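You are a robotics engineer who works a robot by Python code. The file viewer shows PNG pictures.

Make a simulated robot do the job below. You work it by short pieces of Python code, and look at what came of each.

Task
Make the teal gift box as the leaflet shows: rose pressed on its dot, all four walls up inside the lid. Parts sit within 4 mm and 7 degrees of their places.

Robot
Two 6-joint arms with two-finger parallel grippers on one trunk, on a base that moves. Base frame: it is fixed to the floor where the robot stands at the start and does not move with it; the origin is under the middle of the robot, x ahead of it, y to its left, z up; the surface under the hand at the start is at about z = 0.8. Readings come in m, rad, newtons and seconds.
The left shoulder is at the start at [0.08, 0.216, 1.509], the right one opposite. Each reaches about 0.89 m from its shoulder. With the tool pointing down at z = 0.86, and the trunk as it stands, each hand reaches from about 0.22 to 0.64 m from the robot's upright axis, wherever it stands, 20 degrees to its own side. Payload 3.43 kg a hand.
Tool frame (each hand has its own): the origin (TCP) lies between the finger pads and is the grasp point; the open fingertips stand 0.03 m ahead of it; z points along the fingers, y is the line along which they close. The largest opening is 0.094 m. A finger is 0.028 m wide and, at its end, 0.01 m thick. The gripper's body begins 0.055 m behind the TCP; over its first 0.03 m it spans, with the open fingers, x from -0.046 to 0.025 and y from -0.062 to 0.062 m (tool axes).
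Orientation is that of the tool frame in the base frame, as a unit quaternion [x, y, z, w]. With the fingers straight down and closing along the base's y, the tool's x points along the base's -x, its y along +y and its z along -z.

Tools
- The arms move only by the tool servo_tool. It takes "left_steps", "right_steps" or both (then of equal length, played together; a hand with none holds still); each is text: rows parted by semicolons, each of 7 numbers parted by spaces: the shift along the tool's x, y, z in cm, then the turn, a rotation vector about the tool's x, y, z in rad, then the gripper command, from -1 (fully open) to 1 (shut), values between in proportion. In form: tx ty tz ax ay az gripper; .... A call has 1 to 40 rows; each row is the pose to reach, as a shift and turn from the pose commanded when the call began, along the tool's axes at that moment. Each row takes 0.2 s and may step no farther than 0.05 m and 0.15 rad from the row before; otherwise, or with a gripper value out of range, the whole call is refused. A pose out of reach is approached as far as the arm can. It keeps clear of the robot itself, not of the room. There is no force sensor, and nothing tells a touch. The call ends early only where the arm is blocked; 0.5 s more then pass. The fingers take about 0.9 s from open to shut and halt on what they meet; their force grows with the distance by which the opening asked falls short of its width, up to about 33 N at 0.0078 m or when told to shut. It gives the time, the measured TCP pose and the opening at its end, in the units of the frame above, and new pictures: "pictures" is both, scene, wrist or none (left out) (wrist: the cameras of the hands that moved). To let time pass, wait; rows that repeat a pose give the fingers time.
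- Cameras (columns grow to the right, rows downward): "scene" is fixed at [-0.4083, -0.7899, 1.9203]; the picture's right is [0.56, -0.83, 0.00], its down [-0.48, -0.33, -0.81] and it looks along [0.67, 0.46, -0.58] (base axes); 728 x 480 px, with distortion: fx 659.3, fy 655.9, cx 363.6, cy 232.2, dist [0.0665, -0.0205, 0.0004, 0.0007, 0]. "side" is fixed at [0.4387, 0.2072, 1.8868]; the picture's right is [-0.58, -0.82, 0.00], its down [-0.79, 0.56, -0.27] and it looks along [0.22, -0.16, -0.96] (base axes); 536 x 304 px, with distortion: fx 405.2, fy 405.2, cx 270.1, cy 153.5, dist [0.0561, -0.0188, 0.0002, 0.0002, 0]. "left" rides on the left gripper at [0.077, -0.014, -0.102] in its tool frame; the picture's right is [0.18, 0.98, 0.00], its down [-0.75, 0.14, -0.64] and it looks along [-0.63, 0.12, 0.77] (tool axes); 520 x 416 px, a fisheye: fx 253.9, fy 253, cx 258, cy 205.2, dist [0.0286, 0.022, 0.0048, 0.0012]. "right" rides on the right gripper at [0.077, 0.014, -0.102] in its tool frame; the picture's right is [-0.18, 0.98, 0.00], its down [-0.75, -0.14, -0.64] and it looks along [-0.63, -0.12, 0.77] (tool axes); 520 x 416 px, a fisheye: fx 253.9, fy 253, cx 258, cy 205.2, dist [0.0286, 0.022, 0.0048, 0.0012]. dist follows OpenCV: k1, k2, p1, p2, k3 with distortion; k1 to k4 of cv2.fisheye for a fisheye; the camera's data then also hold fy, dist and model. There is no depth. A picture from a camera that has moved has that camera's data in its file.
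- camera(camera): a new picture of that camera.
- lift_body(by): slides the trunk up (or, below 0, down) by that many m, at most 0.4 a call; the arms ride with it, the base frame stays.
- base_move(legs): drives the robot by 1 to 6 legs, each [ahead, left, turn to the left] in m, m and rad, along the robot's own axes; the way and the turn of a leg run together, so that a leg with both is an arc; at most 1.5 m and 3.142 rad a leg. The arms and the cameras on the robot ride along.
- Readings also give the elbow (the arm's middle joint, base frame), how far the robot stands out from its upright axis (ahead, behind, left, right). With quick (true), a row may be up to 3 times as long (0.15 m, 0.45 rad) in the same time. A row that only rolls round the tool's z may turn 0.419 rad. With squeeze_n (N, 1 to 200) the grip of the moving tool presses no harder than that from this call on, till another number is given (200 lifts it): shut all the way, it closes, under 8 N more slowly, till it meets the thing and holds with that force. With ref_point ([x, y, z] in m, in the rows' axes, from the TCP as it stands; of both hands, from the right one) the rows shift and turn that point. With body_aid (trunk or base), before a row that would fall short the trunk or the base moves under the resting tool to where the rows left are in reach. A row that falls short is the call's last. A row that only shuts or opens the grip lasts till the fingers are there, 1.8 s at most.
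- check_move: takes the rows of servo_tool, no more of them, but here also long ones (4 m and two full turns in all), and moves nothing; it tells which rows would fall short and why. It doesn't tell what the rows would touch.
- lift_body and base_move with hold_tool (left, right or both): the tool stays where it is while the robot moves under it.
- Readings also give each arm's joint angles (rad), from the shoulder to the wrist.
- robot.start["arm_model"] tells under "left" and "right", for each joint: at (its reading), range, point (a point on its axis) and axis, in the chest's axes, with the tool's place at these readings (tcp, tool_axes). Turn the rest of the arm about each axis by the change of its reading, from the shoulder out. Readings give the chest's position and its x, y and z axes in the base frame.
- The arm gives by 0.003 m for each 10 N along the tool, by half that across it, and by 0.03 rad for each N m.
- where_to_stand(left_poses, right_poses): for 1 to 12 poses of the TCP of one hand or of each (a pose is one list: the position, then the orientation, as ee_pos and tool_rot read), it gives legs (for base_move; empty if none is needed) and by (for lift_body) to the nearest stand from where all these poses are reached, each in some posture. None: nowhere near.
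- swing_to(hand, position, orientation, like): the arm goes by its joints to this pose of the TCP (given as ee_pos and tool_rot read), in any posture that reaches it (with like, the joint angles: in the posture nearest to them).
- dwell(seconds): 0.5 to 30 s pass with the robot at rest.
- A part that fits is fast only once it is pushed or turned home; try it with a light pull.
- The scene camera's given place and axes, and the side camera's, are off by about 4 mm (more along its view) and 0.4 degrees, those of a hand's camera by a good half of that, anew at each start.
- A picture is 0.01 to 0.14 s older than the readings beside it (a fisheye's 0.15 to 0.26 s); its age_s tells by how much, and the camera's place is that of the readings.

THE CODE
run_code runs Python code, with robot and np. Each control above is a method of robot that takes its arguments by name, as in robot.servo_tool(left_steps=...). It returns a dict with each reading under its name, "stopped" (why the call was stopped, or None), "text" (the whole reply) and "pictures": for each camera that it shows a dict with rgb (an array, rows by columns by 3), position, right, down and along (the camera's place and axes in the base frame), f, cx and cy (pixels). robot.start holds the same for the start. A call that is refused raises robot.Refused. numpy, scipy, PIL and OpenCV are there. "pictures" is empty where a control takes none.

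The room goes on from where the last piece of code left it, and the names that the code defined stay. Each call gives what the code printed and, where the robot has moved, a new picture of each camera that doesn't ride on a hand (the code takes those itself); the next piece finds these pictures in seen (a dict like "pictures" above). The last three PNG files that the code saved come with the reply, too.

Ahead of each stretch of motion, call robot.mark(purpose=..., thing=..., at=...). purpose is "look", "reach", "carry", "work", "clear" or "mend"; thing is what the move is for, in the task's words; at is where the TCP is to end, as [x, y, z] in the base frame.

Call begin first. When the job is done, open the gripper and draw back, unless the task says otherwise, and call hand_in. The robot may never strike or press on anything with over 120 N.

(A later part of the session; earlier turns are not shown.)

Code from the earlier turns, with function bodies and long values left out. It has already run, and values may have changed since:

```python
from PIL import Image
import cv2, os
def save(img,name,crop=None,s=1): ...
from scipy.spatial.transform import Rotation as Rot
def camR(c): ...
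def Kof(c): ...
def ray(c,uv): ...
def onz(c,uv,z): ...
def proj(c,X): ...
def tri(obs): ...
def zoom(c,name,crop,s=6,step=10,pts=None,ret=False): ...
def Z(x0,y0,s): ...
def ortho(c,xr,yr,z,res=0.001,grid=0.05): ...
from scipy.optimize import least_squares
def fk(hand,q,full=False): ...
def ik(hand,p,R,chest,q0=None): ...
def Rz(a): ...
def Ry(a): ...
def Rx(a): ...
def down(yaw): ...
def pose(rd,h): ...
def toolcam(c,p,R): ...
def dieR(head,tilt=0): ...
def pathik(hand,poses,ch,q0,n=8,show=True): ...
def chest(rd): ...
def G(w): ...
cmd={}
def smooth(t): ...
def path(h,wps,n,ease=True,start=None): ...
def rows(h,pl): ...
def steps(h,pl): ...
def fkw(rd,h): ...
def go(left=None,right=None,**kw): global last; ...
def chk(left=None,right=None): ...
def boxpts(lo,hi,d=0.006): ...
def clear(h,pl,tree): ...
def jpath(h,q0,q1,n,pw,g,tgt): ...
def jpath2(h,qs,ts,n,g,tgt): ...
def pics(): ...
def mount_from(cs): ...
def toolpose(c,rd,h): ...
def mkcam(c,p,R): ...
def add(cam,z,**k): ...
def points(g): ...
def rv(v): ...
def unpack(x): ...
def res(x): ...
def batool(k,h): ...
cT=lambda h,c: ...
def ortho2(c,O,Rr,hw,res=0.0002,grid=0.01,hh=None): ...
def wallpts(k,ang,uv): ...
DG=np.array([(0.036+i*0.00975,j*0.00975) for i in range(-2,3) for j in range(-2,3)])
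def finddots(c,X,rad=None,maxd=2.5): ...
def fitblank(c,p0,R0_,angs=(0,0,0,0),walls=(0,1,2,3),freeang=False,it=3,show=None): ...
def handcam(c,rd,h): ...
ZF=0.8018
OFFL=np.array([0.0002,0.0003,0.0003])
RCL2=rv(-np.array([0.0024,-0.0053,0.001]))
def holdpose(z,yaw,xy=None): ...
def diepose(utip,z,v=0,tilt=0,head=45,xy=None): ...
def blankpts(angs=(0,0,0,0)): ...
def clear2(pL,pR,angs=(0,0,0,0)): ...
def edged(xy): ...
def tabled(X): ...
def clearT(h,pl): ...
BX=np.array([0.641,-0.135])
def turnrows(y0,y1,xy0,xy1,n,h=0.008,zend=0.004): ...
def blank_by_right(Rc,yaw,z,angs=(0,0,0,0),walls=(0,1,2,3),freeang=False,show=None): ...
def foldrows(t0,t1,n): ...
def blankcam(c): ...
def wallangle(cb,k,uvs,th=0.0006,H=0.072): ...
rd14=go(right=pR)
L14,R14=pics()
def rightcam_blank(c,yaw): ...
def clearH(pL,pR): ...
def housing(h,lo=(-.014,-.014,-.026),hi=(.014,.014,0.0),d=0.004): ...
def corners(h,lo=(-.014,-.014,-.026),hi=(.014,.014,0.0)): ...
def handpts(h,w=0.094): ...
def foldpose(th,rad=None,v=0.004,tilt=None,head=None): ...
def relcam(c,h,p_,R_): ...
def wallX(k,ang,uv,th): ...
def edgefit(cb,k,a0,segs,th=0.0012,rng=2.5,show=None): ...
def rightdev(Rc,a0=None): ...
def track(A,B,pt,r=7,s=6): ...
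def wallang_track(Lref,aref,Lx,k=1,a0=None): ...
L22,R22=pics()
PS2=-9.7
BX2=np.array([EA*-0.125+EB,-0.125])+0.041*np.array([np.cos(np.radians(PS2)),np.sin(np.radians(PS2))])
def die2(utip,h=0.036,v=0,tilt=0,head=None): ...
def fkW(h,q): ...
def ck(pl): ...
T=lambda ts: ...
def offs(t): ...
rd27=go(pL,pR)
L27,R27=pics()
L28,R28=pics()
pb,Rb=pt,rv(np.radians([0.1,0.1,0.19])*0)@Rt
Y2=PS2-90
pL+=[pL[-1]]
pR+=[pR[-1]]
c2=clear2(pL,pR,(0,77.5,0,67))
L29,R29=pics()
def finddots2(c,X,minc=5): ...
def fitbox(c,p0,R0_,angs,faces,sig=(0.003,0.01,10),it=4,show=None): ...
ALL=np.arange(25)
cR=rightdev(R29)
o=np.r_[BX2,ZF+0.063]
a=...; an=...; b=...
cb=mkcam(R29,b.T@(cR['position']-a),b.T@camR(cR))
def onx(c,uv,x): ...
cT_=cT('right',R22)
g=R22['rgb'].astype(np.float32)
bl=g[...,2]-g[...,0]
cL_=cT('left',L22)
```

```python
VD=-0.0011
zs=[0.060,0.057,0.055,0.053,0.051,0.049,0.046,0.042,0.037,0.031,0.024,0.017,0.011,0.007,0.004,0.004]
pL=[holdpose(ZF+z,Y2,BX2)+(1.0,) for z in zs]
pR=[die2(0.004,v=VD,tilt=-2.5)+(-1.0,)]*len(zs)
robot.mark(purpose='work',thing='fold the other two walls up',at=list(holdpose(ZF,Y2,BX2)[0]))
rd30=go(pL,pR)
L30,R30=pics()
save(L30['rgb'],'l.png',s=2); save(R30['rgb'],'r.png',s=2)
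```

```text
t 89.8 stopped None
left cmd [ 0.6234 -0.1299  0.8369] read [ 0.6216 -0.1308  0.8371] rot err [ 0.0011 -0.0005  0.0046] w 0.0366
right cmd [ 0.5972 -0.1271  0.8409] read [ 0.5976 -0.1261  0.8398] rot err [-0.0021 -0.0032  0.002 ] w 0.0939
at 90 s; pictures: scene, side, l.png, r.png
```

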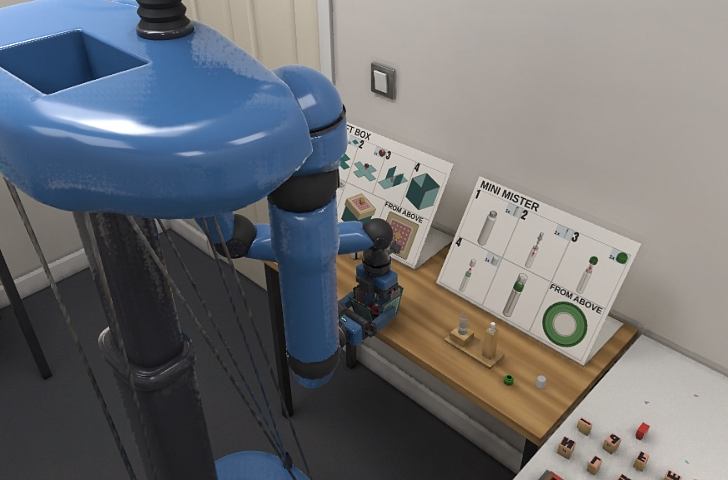

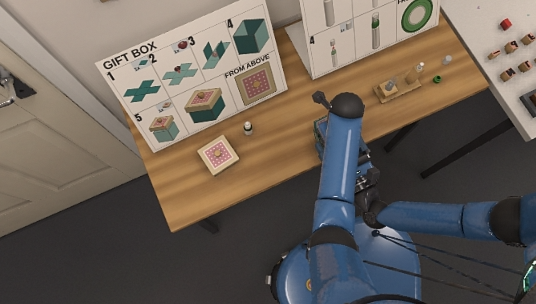

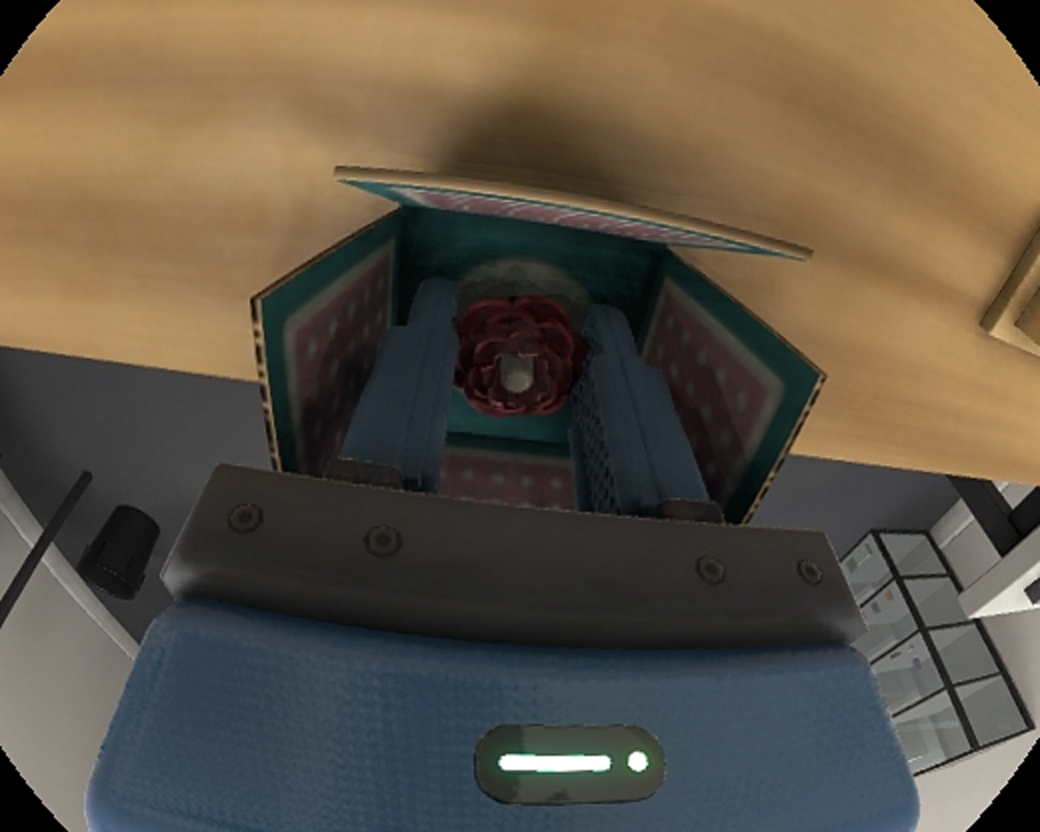

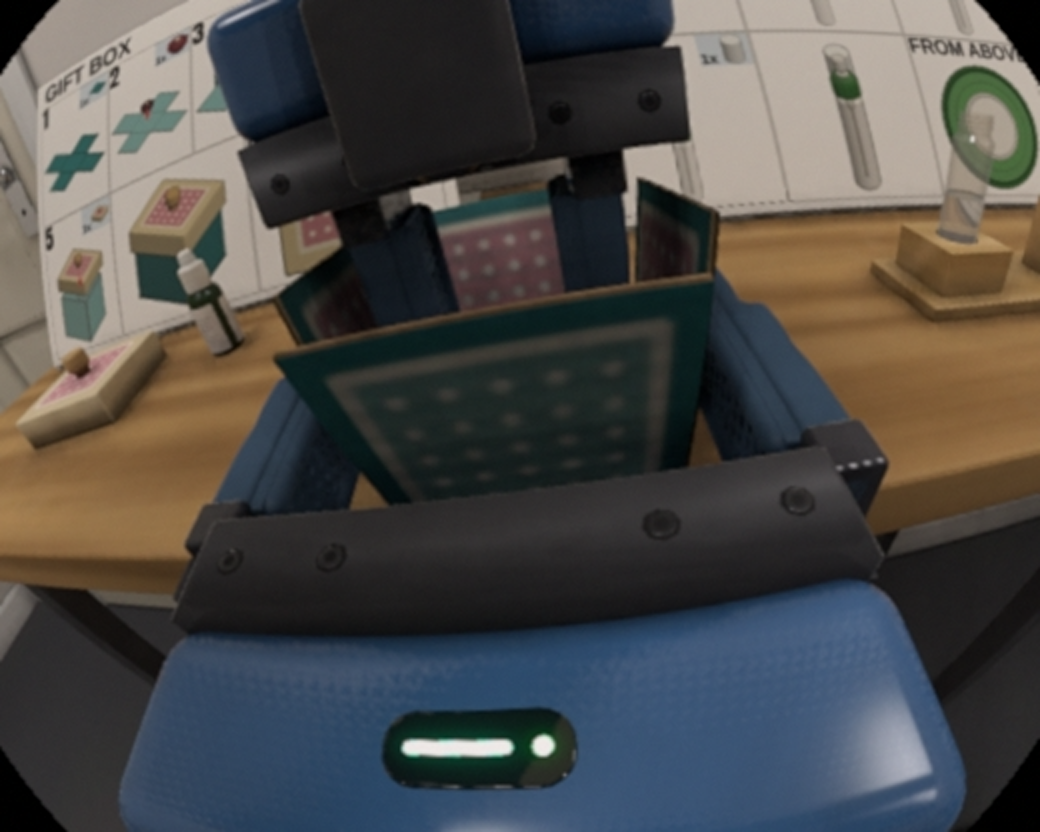

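```python
def bright(c,gam=0.55):
    d=dict(c); d['rgb']=(255*(c['rgb']/255.)**gam).astype(np.uint8); return d
zoom(bright(L30),'a.png',(115,70,425,265),4)
zoom(bright(L29),'b.png',(115,70,425,265),4)
zoom(bright(R30),'c.png',(120,70,380,260),5)
```

```text
at 90 s; pictures: a.png, b.png, c.png
```

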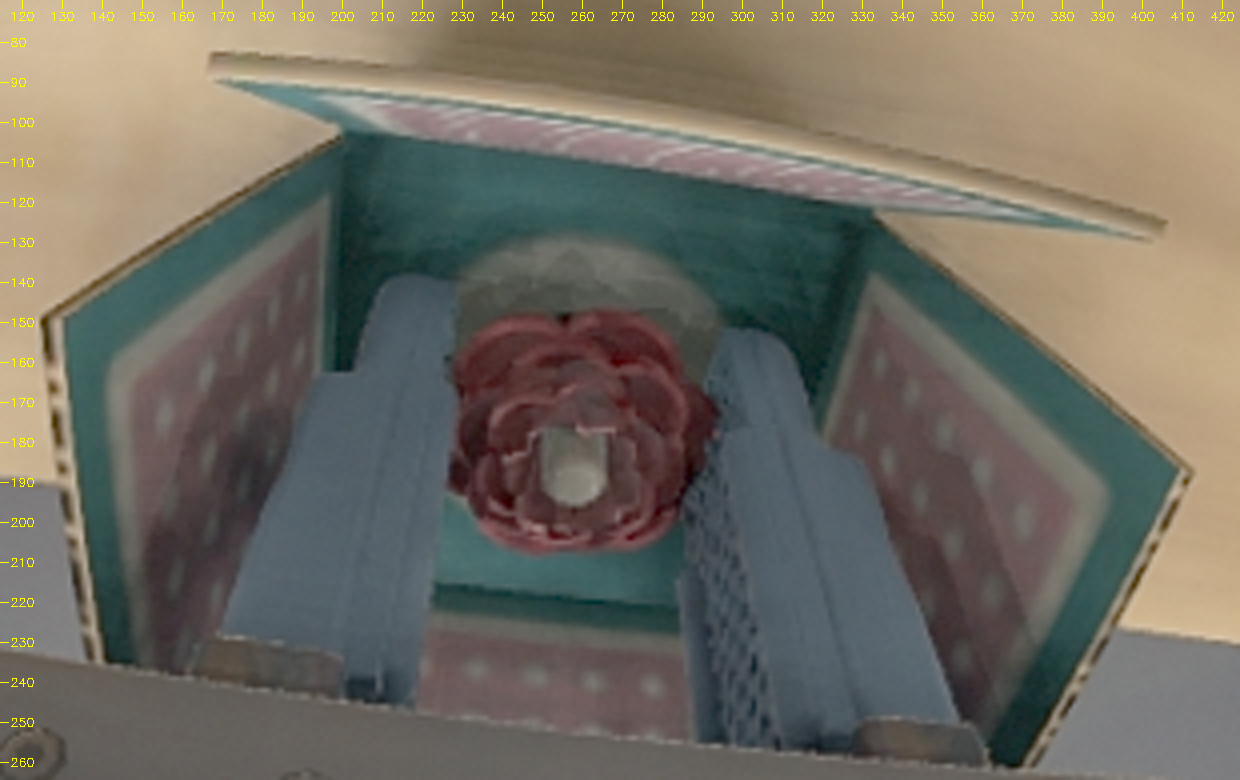

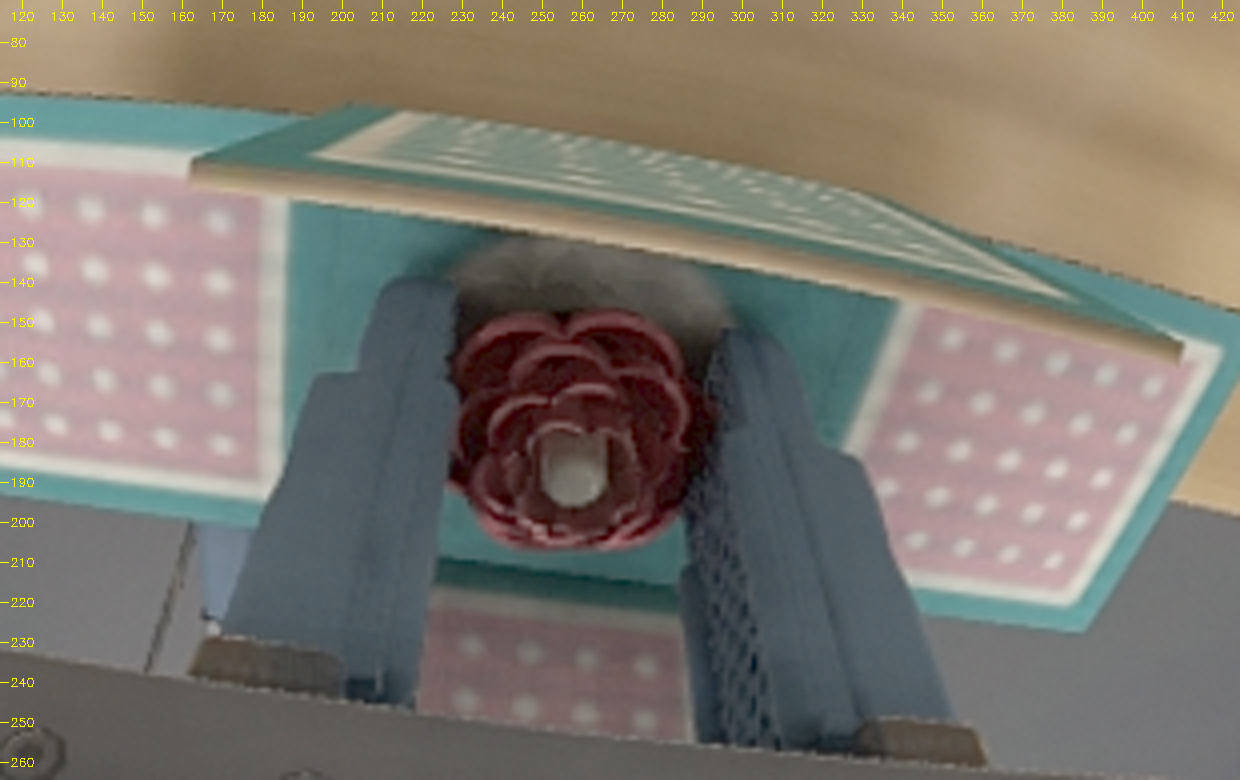

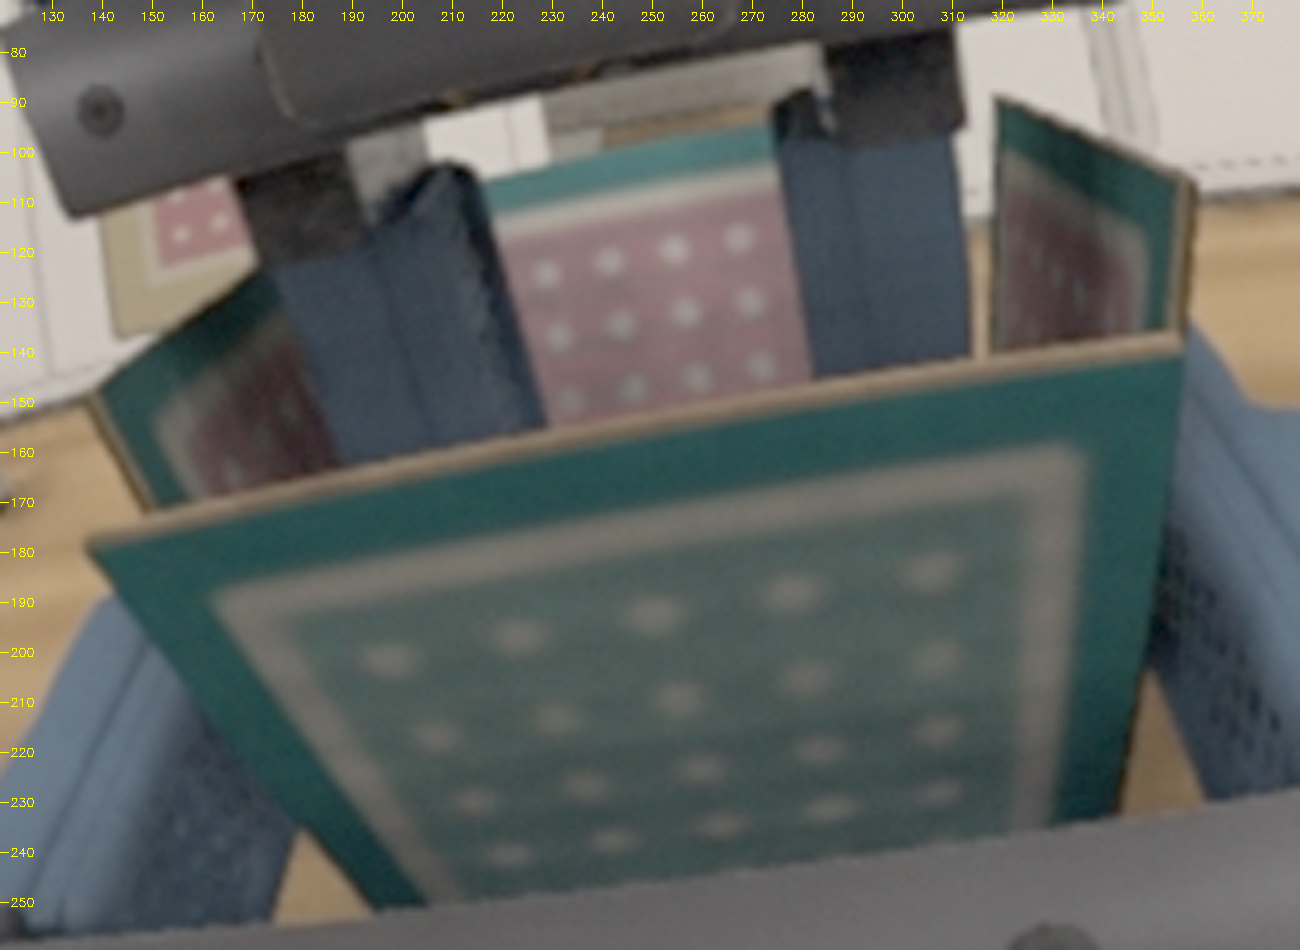

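```python
za=Z(115,70,4); zc=Z(120,70,5)
TH=0.0012
def fitcorners(obs,p0,R0_,angs,sig=(0.01,0.2,10),lines=()):
    """obs: (cam, wall, (r,s), thickness offset, uv); lines: same but only the distance across the edge along s counts"""
    angs=np.array(angs,float)
    def W(x,k,rs,th): return wallX(k,x[6+k],rs,th)@(rv(x[3:6])@R0_).T+p0+x[:3]
    def f_(x):
        e=[proj(c,W(x,k,[rs],th))[0]-np.array(uv) for c,k,rs,th,uv in obs]
        for c,k,(a_,b_),th,uv in lines:
            Pp=proj(c,W(x,k,np.linspace(a_,b_,25),th)); i=np.clip(np.linalg.norm(Pp-uv,axis=1).argmin(),1,23); t=Pp[i+1]-Pp[i-1]; t/=np.linalg.norm(t); dd=Pp[i]-np.array(uv)
            e.append([t[0]*dd[1]-t[1]*dd[0]])
        return np.r_[np.concatenate(e)/0.8,x[:3]/sig[0],x[3:6]/sig[1],(x[6:]-angs)/np.array(sig[2])]
    s=least_squares(f_,np.r_[np.zeros(6),angs],x_scale='jac',loss='soft_l1'); x=s.x
    print('res',np.round(s.fun[:-10]*0.8,1),'angles',x[6:].round(1))
    return p0+x[:3],rv(x[3:6])@R0_,x[6:]
cL=cT('left',L30)
obs=[(cL,1,(0.072,0.036),TH/2,za(208,66)),(cL,1,(0.072,-0.036),TH/2,za(1161,231)),(cL,1,(0,0.037),0,za(343,131)),(cL,1,(0,-0.037),0,za(874,211)),(cL,2,(0.072,-0.036),TH/2,za(52,316)),(cL,0,(0.072,0.036),TH/2,za(1186,468))]
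lines=[(cL,3,((0,-.036),(0,.036)),0,za(440,584)),(cL,3,((0,-.036),(0,.036)),0,za(675,605)),(cL,2,((0.072,-.036),(0.072,.036)),TH/2,za(93,655)),(cL,0,((0.072,-.036),(0.072,.036)),TH/2,za(1035,762))]
a,b,an=fitcorners(obs,pb,Rb,(80,77.5,80,68.4),sig=(0.01,0.2,(10,0.3,10,0.5)),lines=lines)
print('in left tool',a,'was',pb,'turn (blank axes)',np.degrees(Rot.from_matrix(Rb.T@b).as_rotvec()))
pl,Rl=cmd['left'][0]-OFFL,RCL2.T@cmd['left'][1]
aw,bw=pl+Rl@a,Rl@b
print('world, die axes',Rz(PS2).T@(aw-np.r_[BX2,ZF]),np.degrees(Rot.from_matrix(Rz(PS2).T@bw@Rz(Y2).T@Rz(PS2)).as_rotvec()))
cR=rightdev(R30)
a2,b2,an2=fitbox(cR,aw,bw,an,[(3,TH,ALL[5:]),(1,0,ALL[10:])],sig=(0.004,0.03,(1,0.3,1,0.3)),show=('a.png',(120,70,380,260),5))
print('by right',Rz(PS2).T@(a2-np.r_[BX2,ZF]),np.degrees(Rot.from_matrix(Rz(PS2).T@b2@Rz(Y2).T@Rz(PS2)).as_rotvec()))
zoom(seen['scene'],'b.png',(325,250,425,350),10)
```

```text
res [-0.   0.3 -0.   0.2  2.  -1.5 -0.8 -1.9 -0.2 -0.1  0.3 -0.1  0.9  1.9 -0.3 -0.4] angles [83.2 76.7 82.4 68.4]
in left tool [-0.0033  0.0021  0.0316] was [-0.0005  0.0016  0.0309] turn (blank axes) [-6.7882 -0.2243  1.4019]
world, die axes [-0.0028 -0.0005  0.0033] [-0.2243  6.7882  1.4019]
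dots 32 median err 0.4 angles [83.2 76.7 82.4 68.6]
by right [-0.0056 -0.0011  0.0035] [-0.2027  6.3877  1.4296]
at 90 s; pictures: a.png, b.png
```

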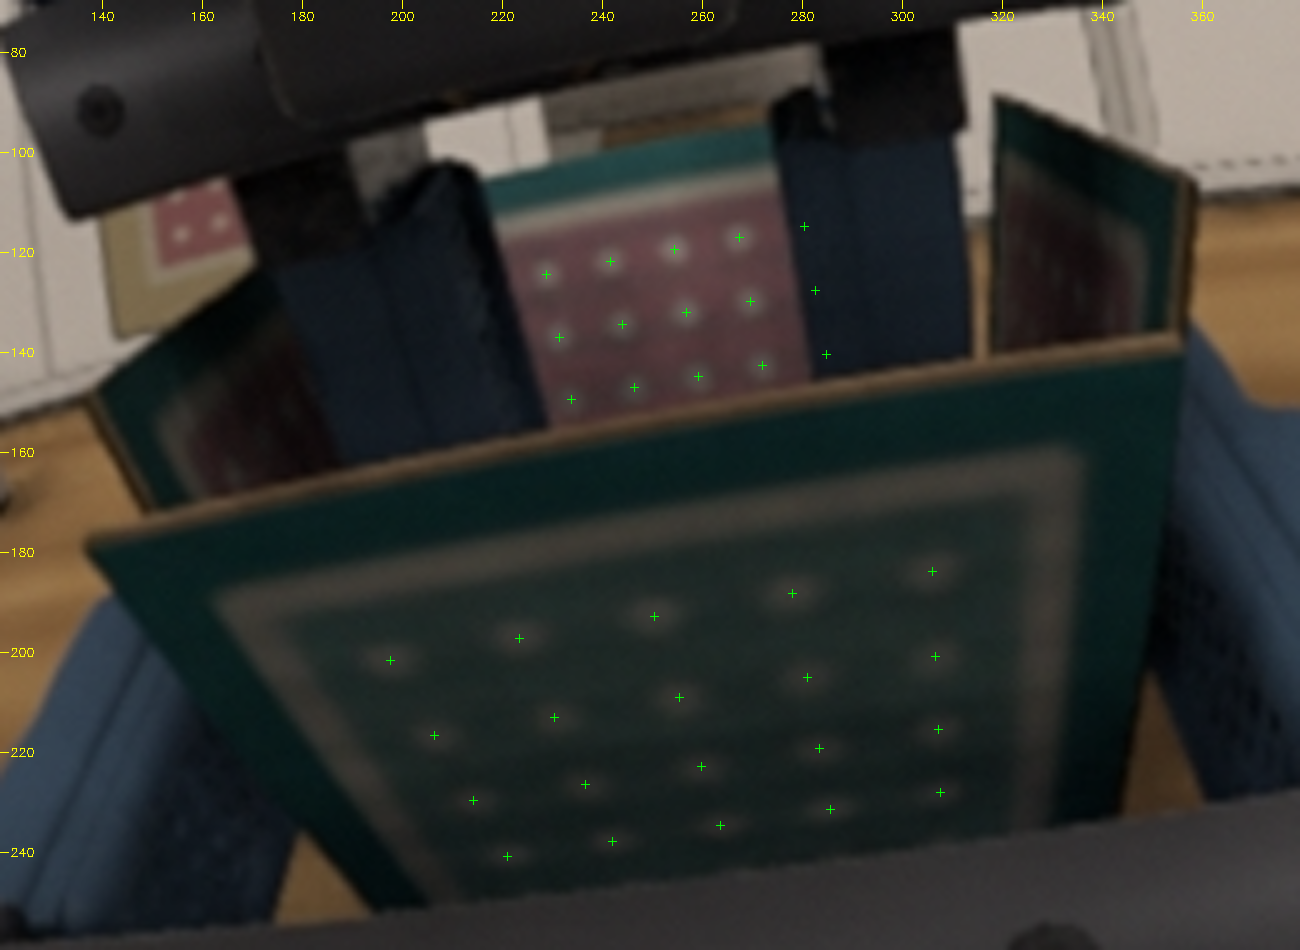

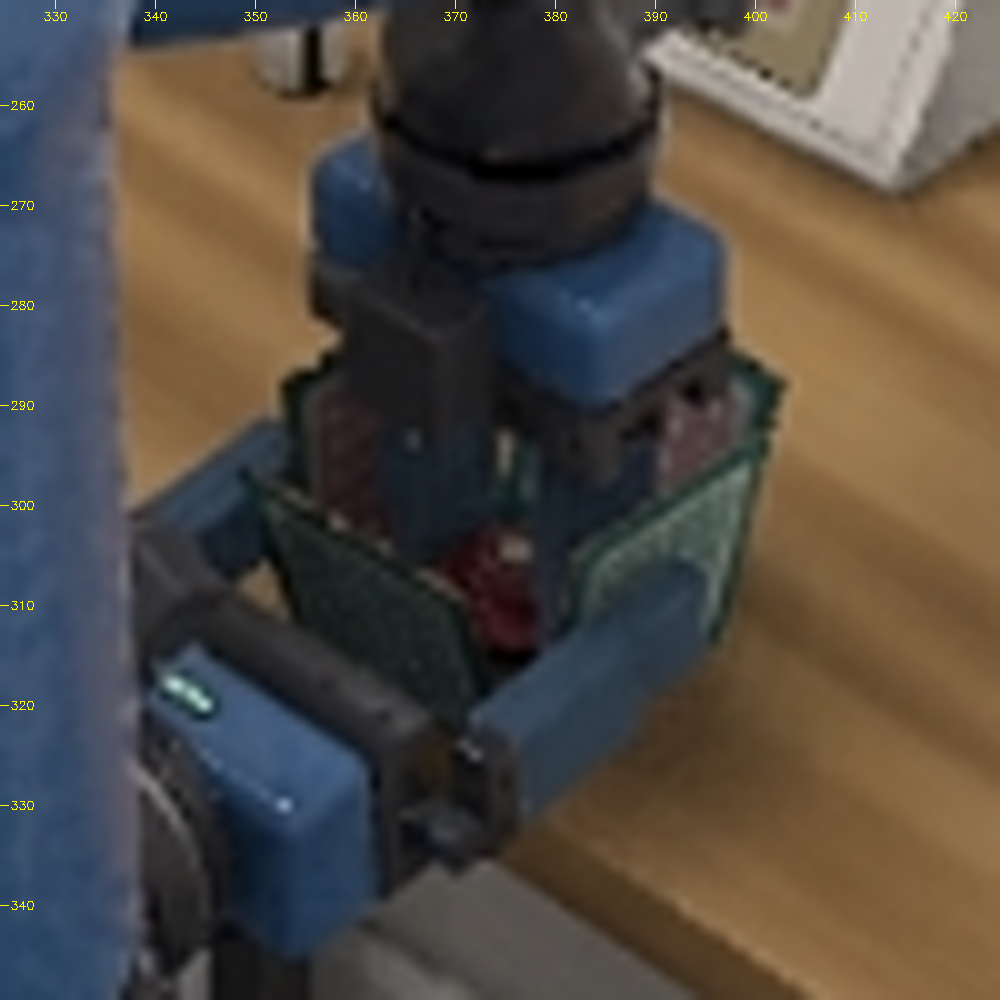

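```python
robot.mark(purpose='mend',thing='blank flat on the table, rose to be pressed again',at=list(holdpose(ZF,Y2,BX2)[0]))
pL=[holdpose(ZF+z,Y2,BX2)+(1.0,) for z in (0.0025,0.0012,0.0003,0.0003,0.0003)]
rd31=go(pL)
L31,R31=pics()
zoom(bright(L31),'a.png',(115,70,425,265),4); zoom(bright(R31),'c.png',(120,70,380,260),5)
```

```text
t 90.8 stopped None
left cmd [ 0.6234 -0.1299  0.8332] read [ 0.6221 -0.1302  0.8335] rot err [-0.0011 -0.0024  0.0046] w 0.0366
at 91 s; pictures: scene, side, a.png, c.png
```

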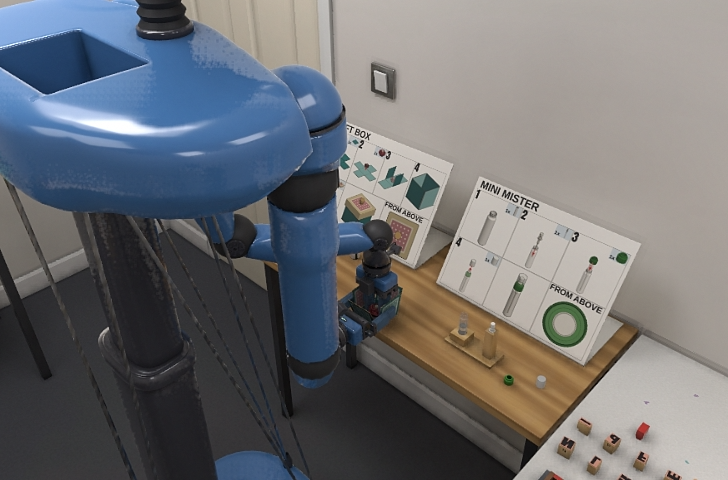

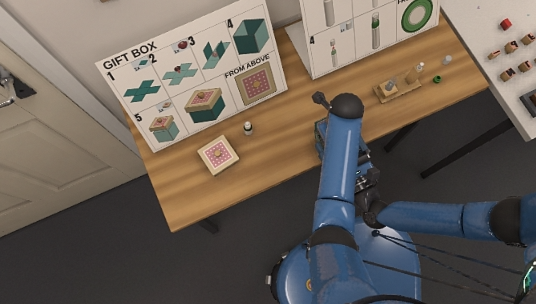

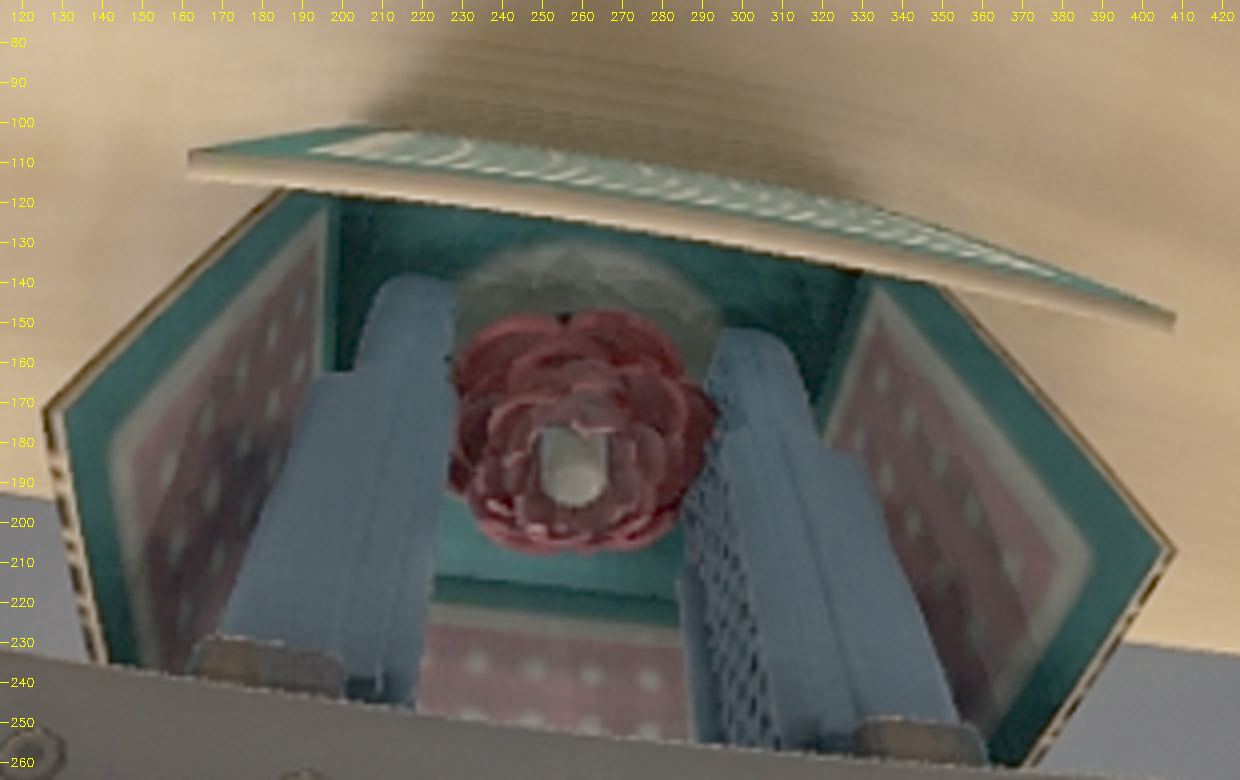

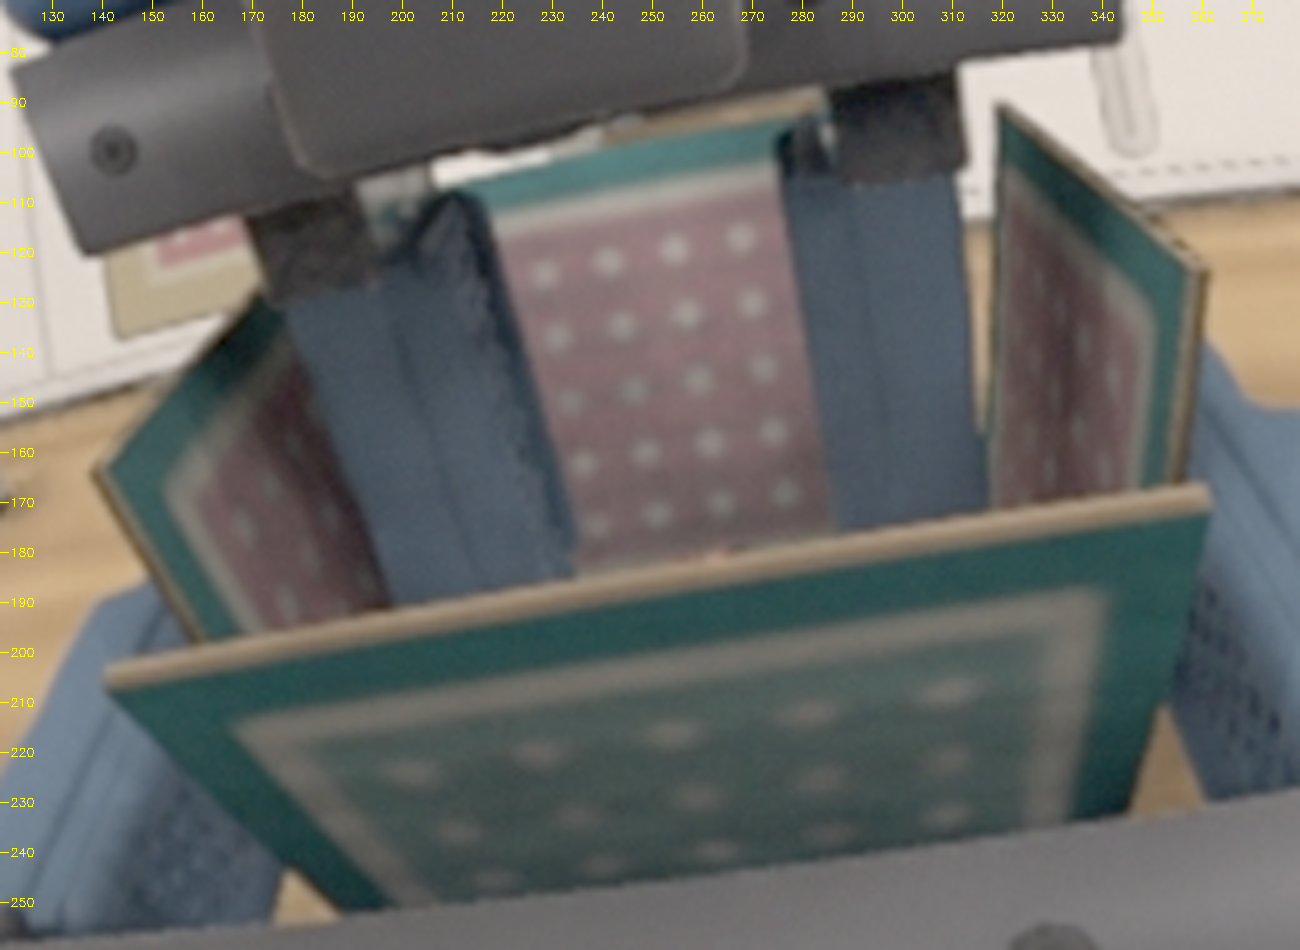

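```python
cL=cT('left',L31)
obs=[(cL,1,(0.072,0.036),TH/2,za(188,163)),(cL,1,(0.072,-0.036),TH/2,za(1175,324)),(cL,2,(0.072,-0.036),TH/2,za(52,411)),(cL,0,(0.072,0.036),TH/2,za(1169,549))]
lines=[(cL,3,((0,-.036),(0,.036)),0,za(440,576)),(cL,3,((0,-.036),(0,.036)),0,za(675,600)),(cL,2,((0.072,-.036),(0.072,.036)),TH/2,za(96,655)),(cL,0,((0.072,-.036),(0.072,.036)),TH/2,za(1035,762)),(cL,1,((0,-.036),(0,.036)),TH,za(360,125))]
a,b,an=fitcorners(obs,pb,Rb,(80,76.9,80,68.4),sig=(0.01,0.2,(10,0.3,10,0.5)),lines=lines)
print('in left tool',a,'was',pb,'turn (blank axes)',np.degrees(Rot.from_matrix(Rb.T@b).as_rotvec()))
pl,Rl=cmd['left'][0]-OFFL,RCL2.T@cmd['left'][1]
aw,bw=pl+Rl@a,Rl@b
print('world, die axes',Rz(PS2).T@(aw-np.r_[BX2,ZF]),np.degrees(Rot.from_matrix(Rz(PS2).T@bw@Rz(Y2).T@Rz(PS2)).as_rotvec()))
cR=rightdev(R31)
a2,b2,an2=fitbox(cR,aw+Rz(PS2)@[-0.002,0,0],bw,an,[(3,TH,ALL[10:]),(1,0,ALL)],sig=(0.004,0.03,(1,0.3,1,0.3)),show=('a.png',(120,70,380,260),5))
print('by right',Rz(PS2).T@(a2-np.r_[BX2,ZF]),np.degrees(Rot.from_matrix(Rz(PS2).T@b2@Rz(Y2).T@Rz(PS2)).as_rotvec()))
# the white ring round the dot, now and while the rose was centred
def ring(c,p_,R_): return proj(c,np.array([(0.0255*np.cos(t),0.0255*np.sin(t),0) for t in np.linspace(0,2*np.pi,48)])@R_.T+p_)
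im=np.hstack([zoom(bright(L28),None,(215,115,305,175),7,pts=ring(cL,pb,Rb),ret=True),zoom(bright(L31),None,(215,115,305,175),7,pts=ring(cL,pb,Rb),ret=True)])
im2=np.hstack([zoom(bright(L28),None,(215,190,305,250),7,ret=True),zoom(bright(L31),None,(215,190,305,250),7,ret=True)])
Image.fromarray(np.vstack([im,im2])).save('b.png')
```

```text
res [-0.   0.3 -0.   0.1 -0.2 -0.1  0.3 -0.2  0.2  0.6 -0.4 -0.3  0.8] angles [84.4 76.4 83.  68.4]
in left tool [-0.003   0.0024  0.0308] was [-0.0005  0.0016  0.0309] turn (blank axes) [-1.7362 -0.059   1.3169]
world, die axes [-0.0024 -0.0008  0.0004] [-0.059   1.7362  1.3169]
dots 34 median err 0.32 angles [84.4 76.3 83.  68.5]
by right [-0.0057 -0.0009  0.0006] [0.1146 2.0032 1.2911]
at 91 s; pictures: a.png, b.png
```

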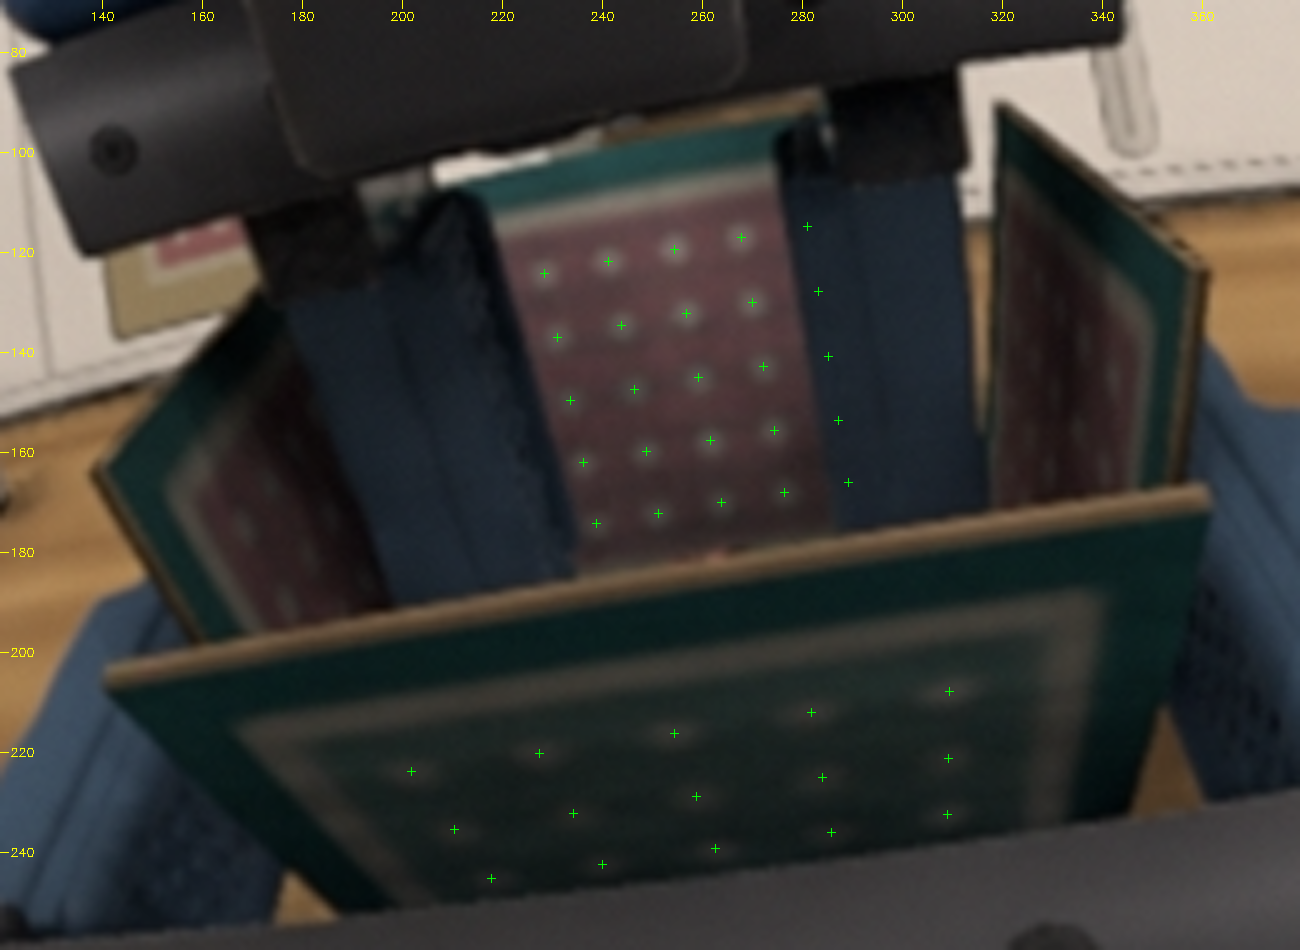

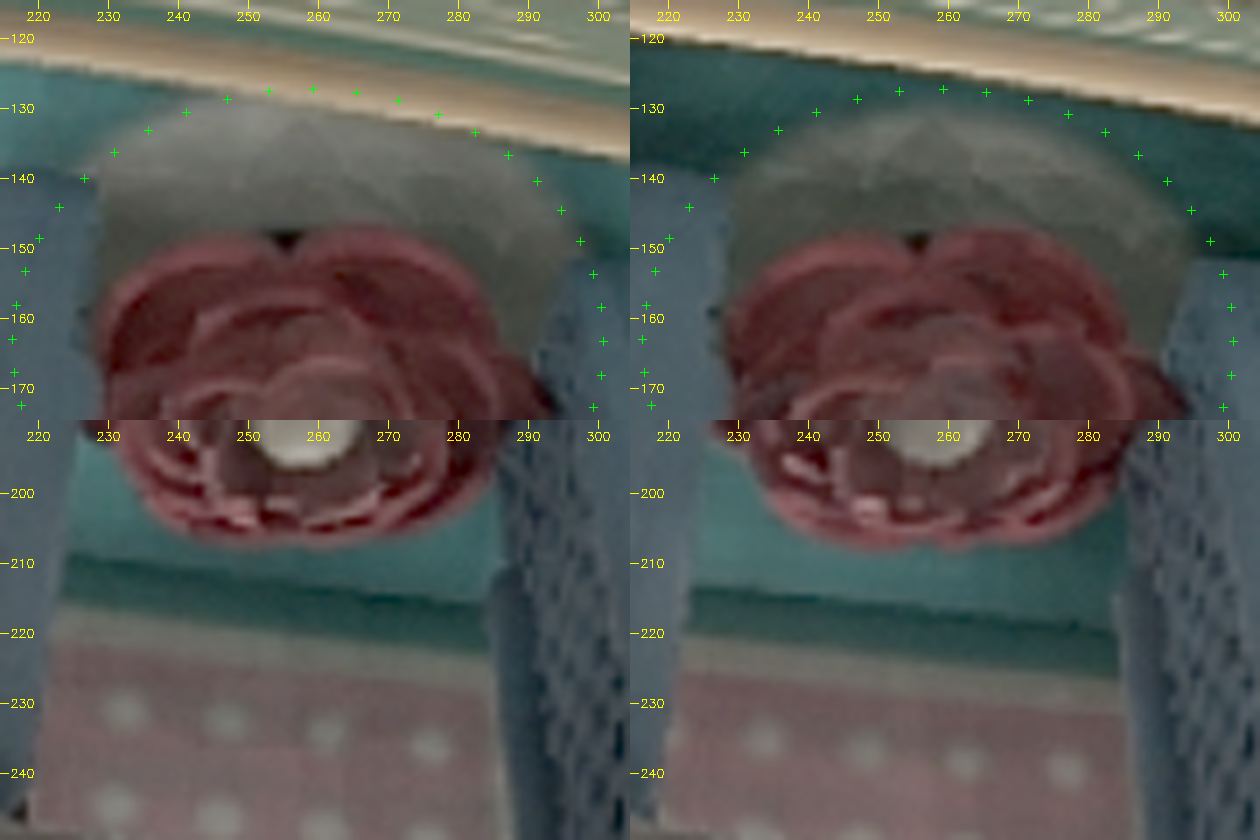

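```python
sh=Rz(PS2)@np.array([-0.0028,-0.0006,0]); BX3=BX2+sh[:2]; Y3=Y2+1.3
pL=[holdpose(ZF+z,Y2+1.3*s,BX2+sh[:2]*s)+(1.0,) for z,s in ((0.003,0),(0.008,0.2),(0.014,0.6),(0.018,0.9),(0.019,1),(0.019,1),(0.019,1))]
rd32=go(pL)
L32,R32=pics()
zoom(bright(L32),'a.png',(115,40,425,265),4); zoom(bright(R32),'c.png',(120,70,380,260),5)
```

```text
t 92.3 stopped None
left cmd [ 0.6205 -0.13    0.8519] read [ 0.6208 -0.1291  0.8515] rot err [ 0.0051 -0.0008  0.002 ] w 0.0366
at 92 s; pictures: scene, side, a.png, c.png
```

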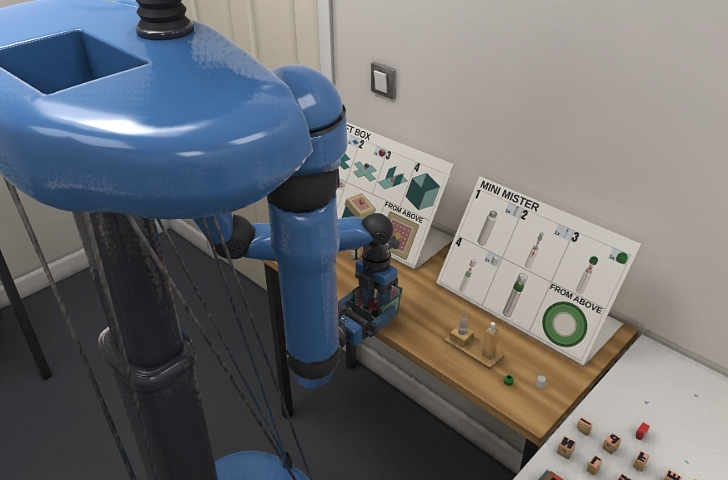

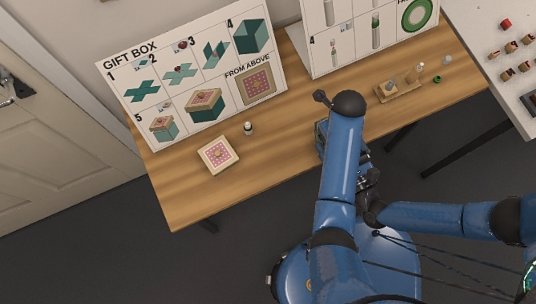

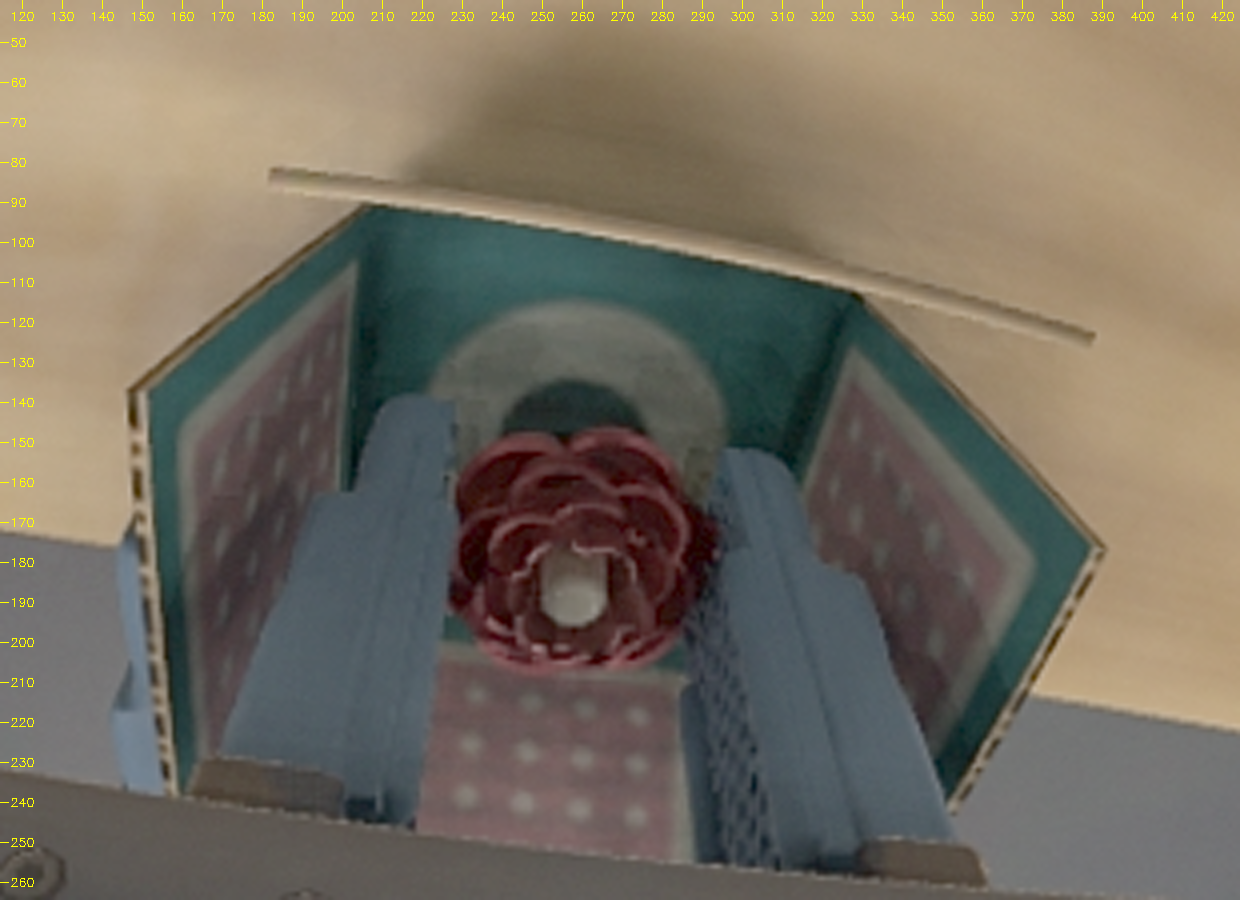

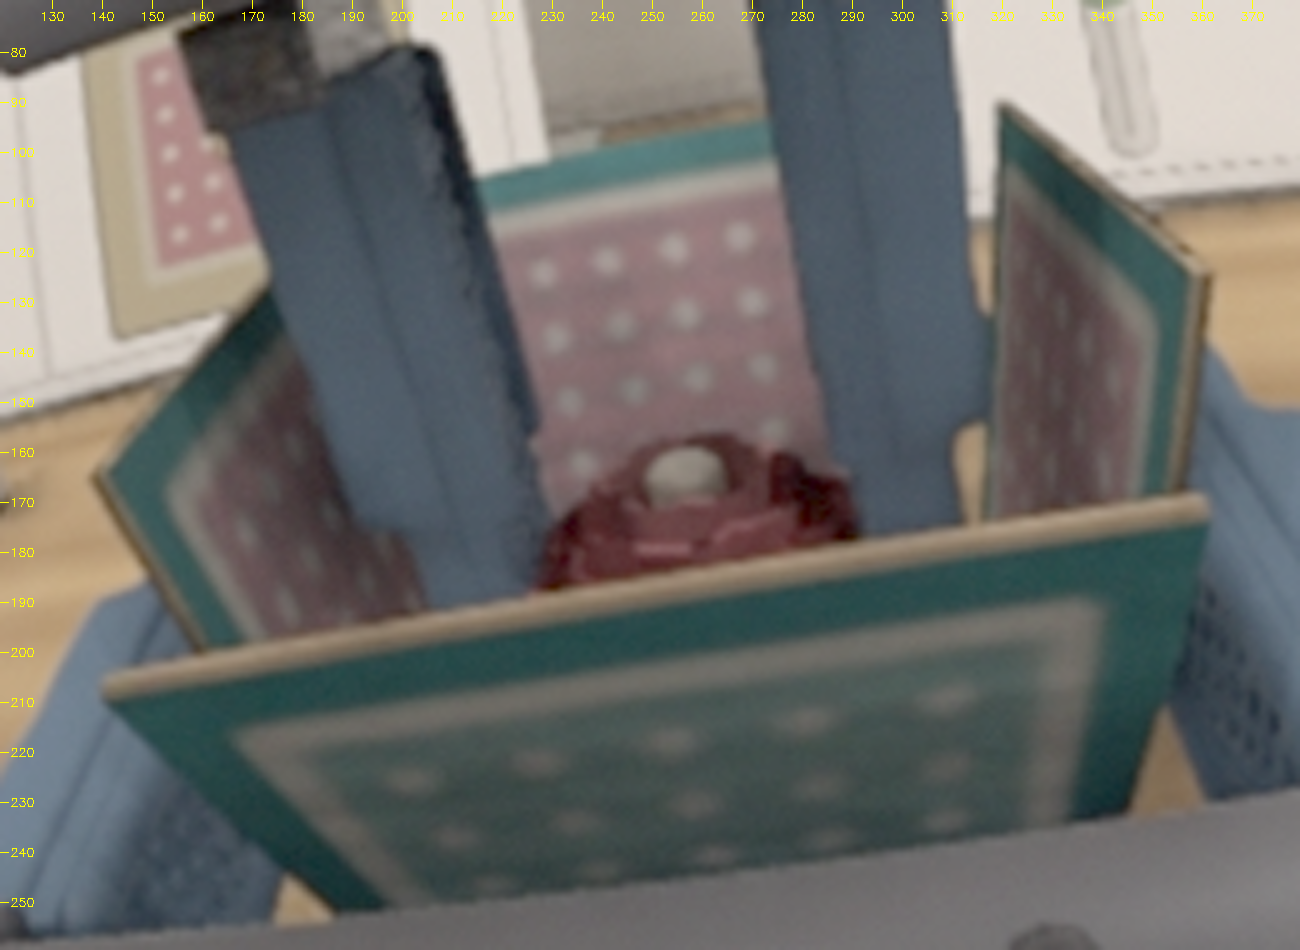

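```python
# where the rose's axis was on the blank during the second bond: pearl from both sides
def camin(c,p_,R_): return mkcam(c,R_.T@(np.array(c['position'])-p_),R_.T@camR(c))
o=np.r_[BX,ZF]
c14=handcam(R14,rd14,'right'); a,b,_=fitblank(c14,o,Rz(110),angs=(0,46,0,0),walls=(0,2,3),it=4); k14=camin(c14,a,b)
c27=handcam(R27,rd27,'right'); a,b,_=fitblank(c27,o,Rz(-70),angs=(0,77,0,68),walls=(0,2),it=4); k27=camin(c27,a,b)
k28=relcam(L28,'left',pb,Rb)
im=np.hstack([zoom(bright(R14),None,(270,62,305,92),12,step=5,ret=True),zoom(bright(R27),None,(292,59,327,89),12,step=5,ret=True),zoom(bright(L28),None,(240,173,275,203),12,step=5,ret=True)]); Image.fromarray(im).save('b.png')
print(tri([(k14,(287.3,76.3)),(k27,(309.6,73.8)),(k28,(258.0,189.8))]))
zb=Z(115,40,4); cL=cT('left',L32)
obs=[(cL,1,(0.072,0.036),TH/2,zb(269,176)),(cL,1,(0.072,-0.036),TH/2,zb(1094,339)),(cL,2,(0.072,-0.036),TH/2,zb(137,391)),(cL,0,(0.072,0.036),TH/2,zb(1099,547))]
lines=[(cL,2,((0.072,-.036),(0.072,.036)),TH/2,zb(170,790)),(cL,0,((0.072,-.036),(0.072,.036)),TH/2,zb(957,800)),(cL,1,((0,-.036),(0,.036)),0,zb(370,205)),(cL,1,((0,-.036),(0,.036)),0,zb(860,294))]
p0=pb+[0,0,0.019]
a,b,an=fitcorners(obs,p0,Rb,(84,76.5,83,68.4),sig=(0.01,0.2,(10,0.3,10,0.5)),lines=lines)
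print('in left tool',a,np.degrees(Rot.from_matrix(Rb.T@b).as_rotvec()))
a,b,an=fitbox(cL,a,b,an,[(3,0,ALL[:15]),(0,0,ALL),(2,0,ALL)],sig=(0.0007,0.008,(0.5,0.3,0.5,0.3))); print('with dots',a,np.degrees(Rot.from_matrix(Rb.T@b).as_rotvec()))
def circ(c,p_,R_,r): return proj(c,np.array([(r*np.cos(t),r*np.sin(t),0) for t in np.linspace(0,2*np.pi,36)])@R_.T+p_)
zoom(bright(L32),'a.png',(205,100,315,215),9,pts=np.vstack([circ(cL,a,b,0.0253),circ(cL,a,b,0.0127)]))
```

```text
dots 63 median err 0.12 angles [ 0.1 46.   0.1 -0. ]
dots 45 median err 0.13 angles [-0. 77. -0. 68.]
(array([-0.0006, -0.0001,  0.0236]), [array([-0.3, -0.1]), array([-0.3,  0.1]), array([ 0., -0.])])
res [ 0.   0.  -0.1  0.1  0.3  0.  -0.6 -0.2  0.4  1.   0.1  0.3] angles [85.  76.4 83.7 68.4]
in left tool [-0.0021  0.0017  0.0475] [-2.9392 -0.1142 -0.0947]
dots 24 median err 0.77 angles [85.  76.4 83.8 68.7]
with dots [-0.0011  0.0013  0.0505] [-1.4409 -0.014   0.0388]
at 92 s; pictures: b.png, a.png
```

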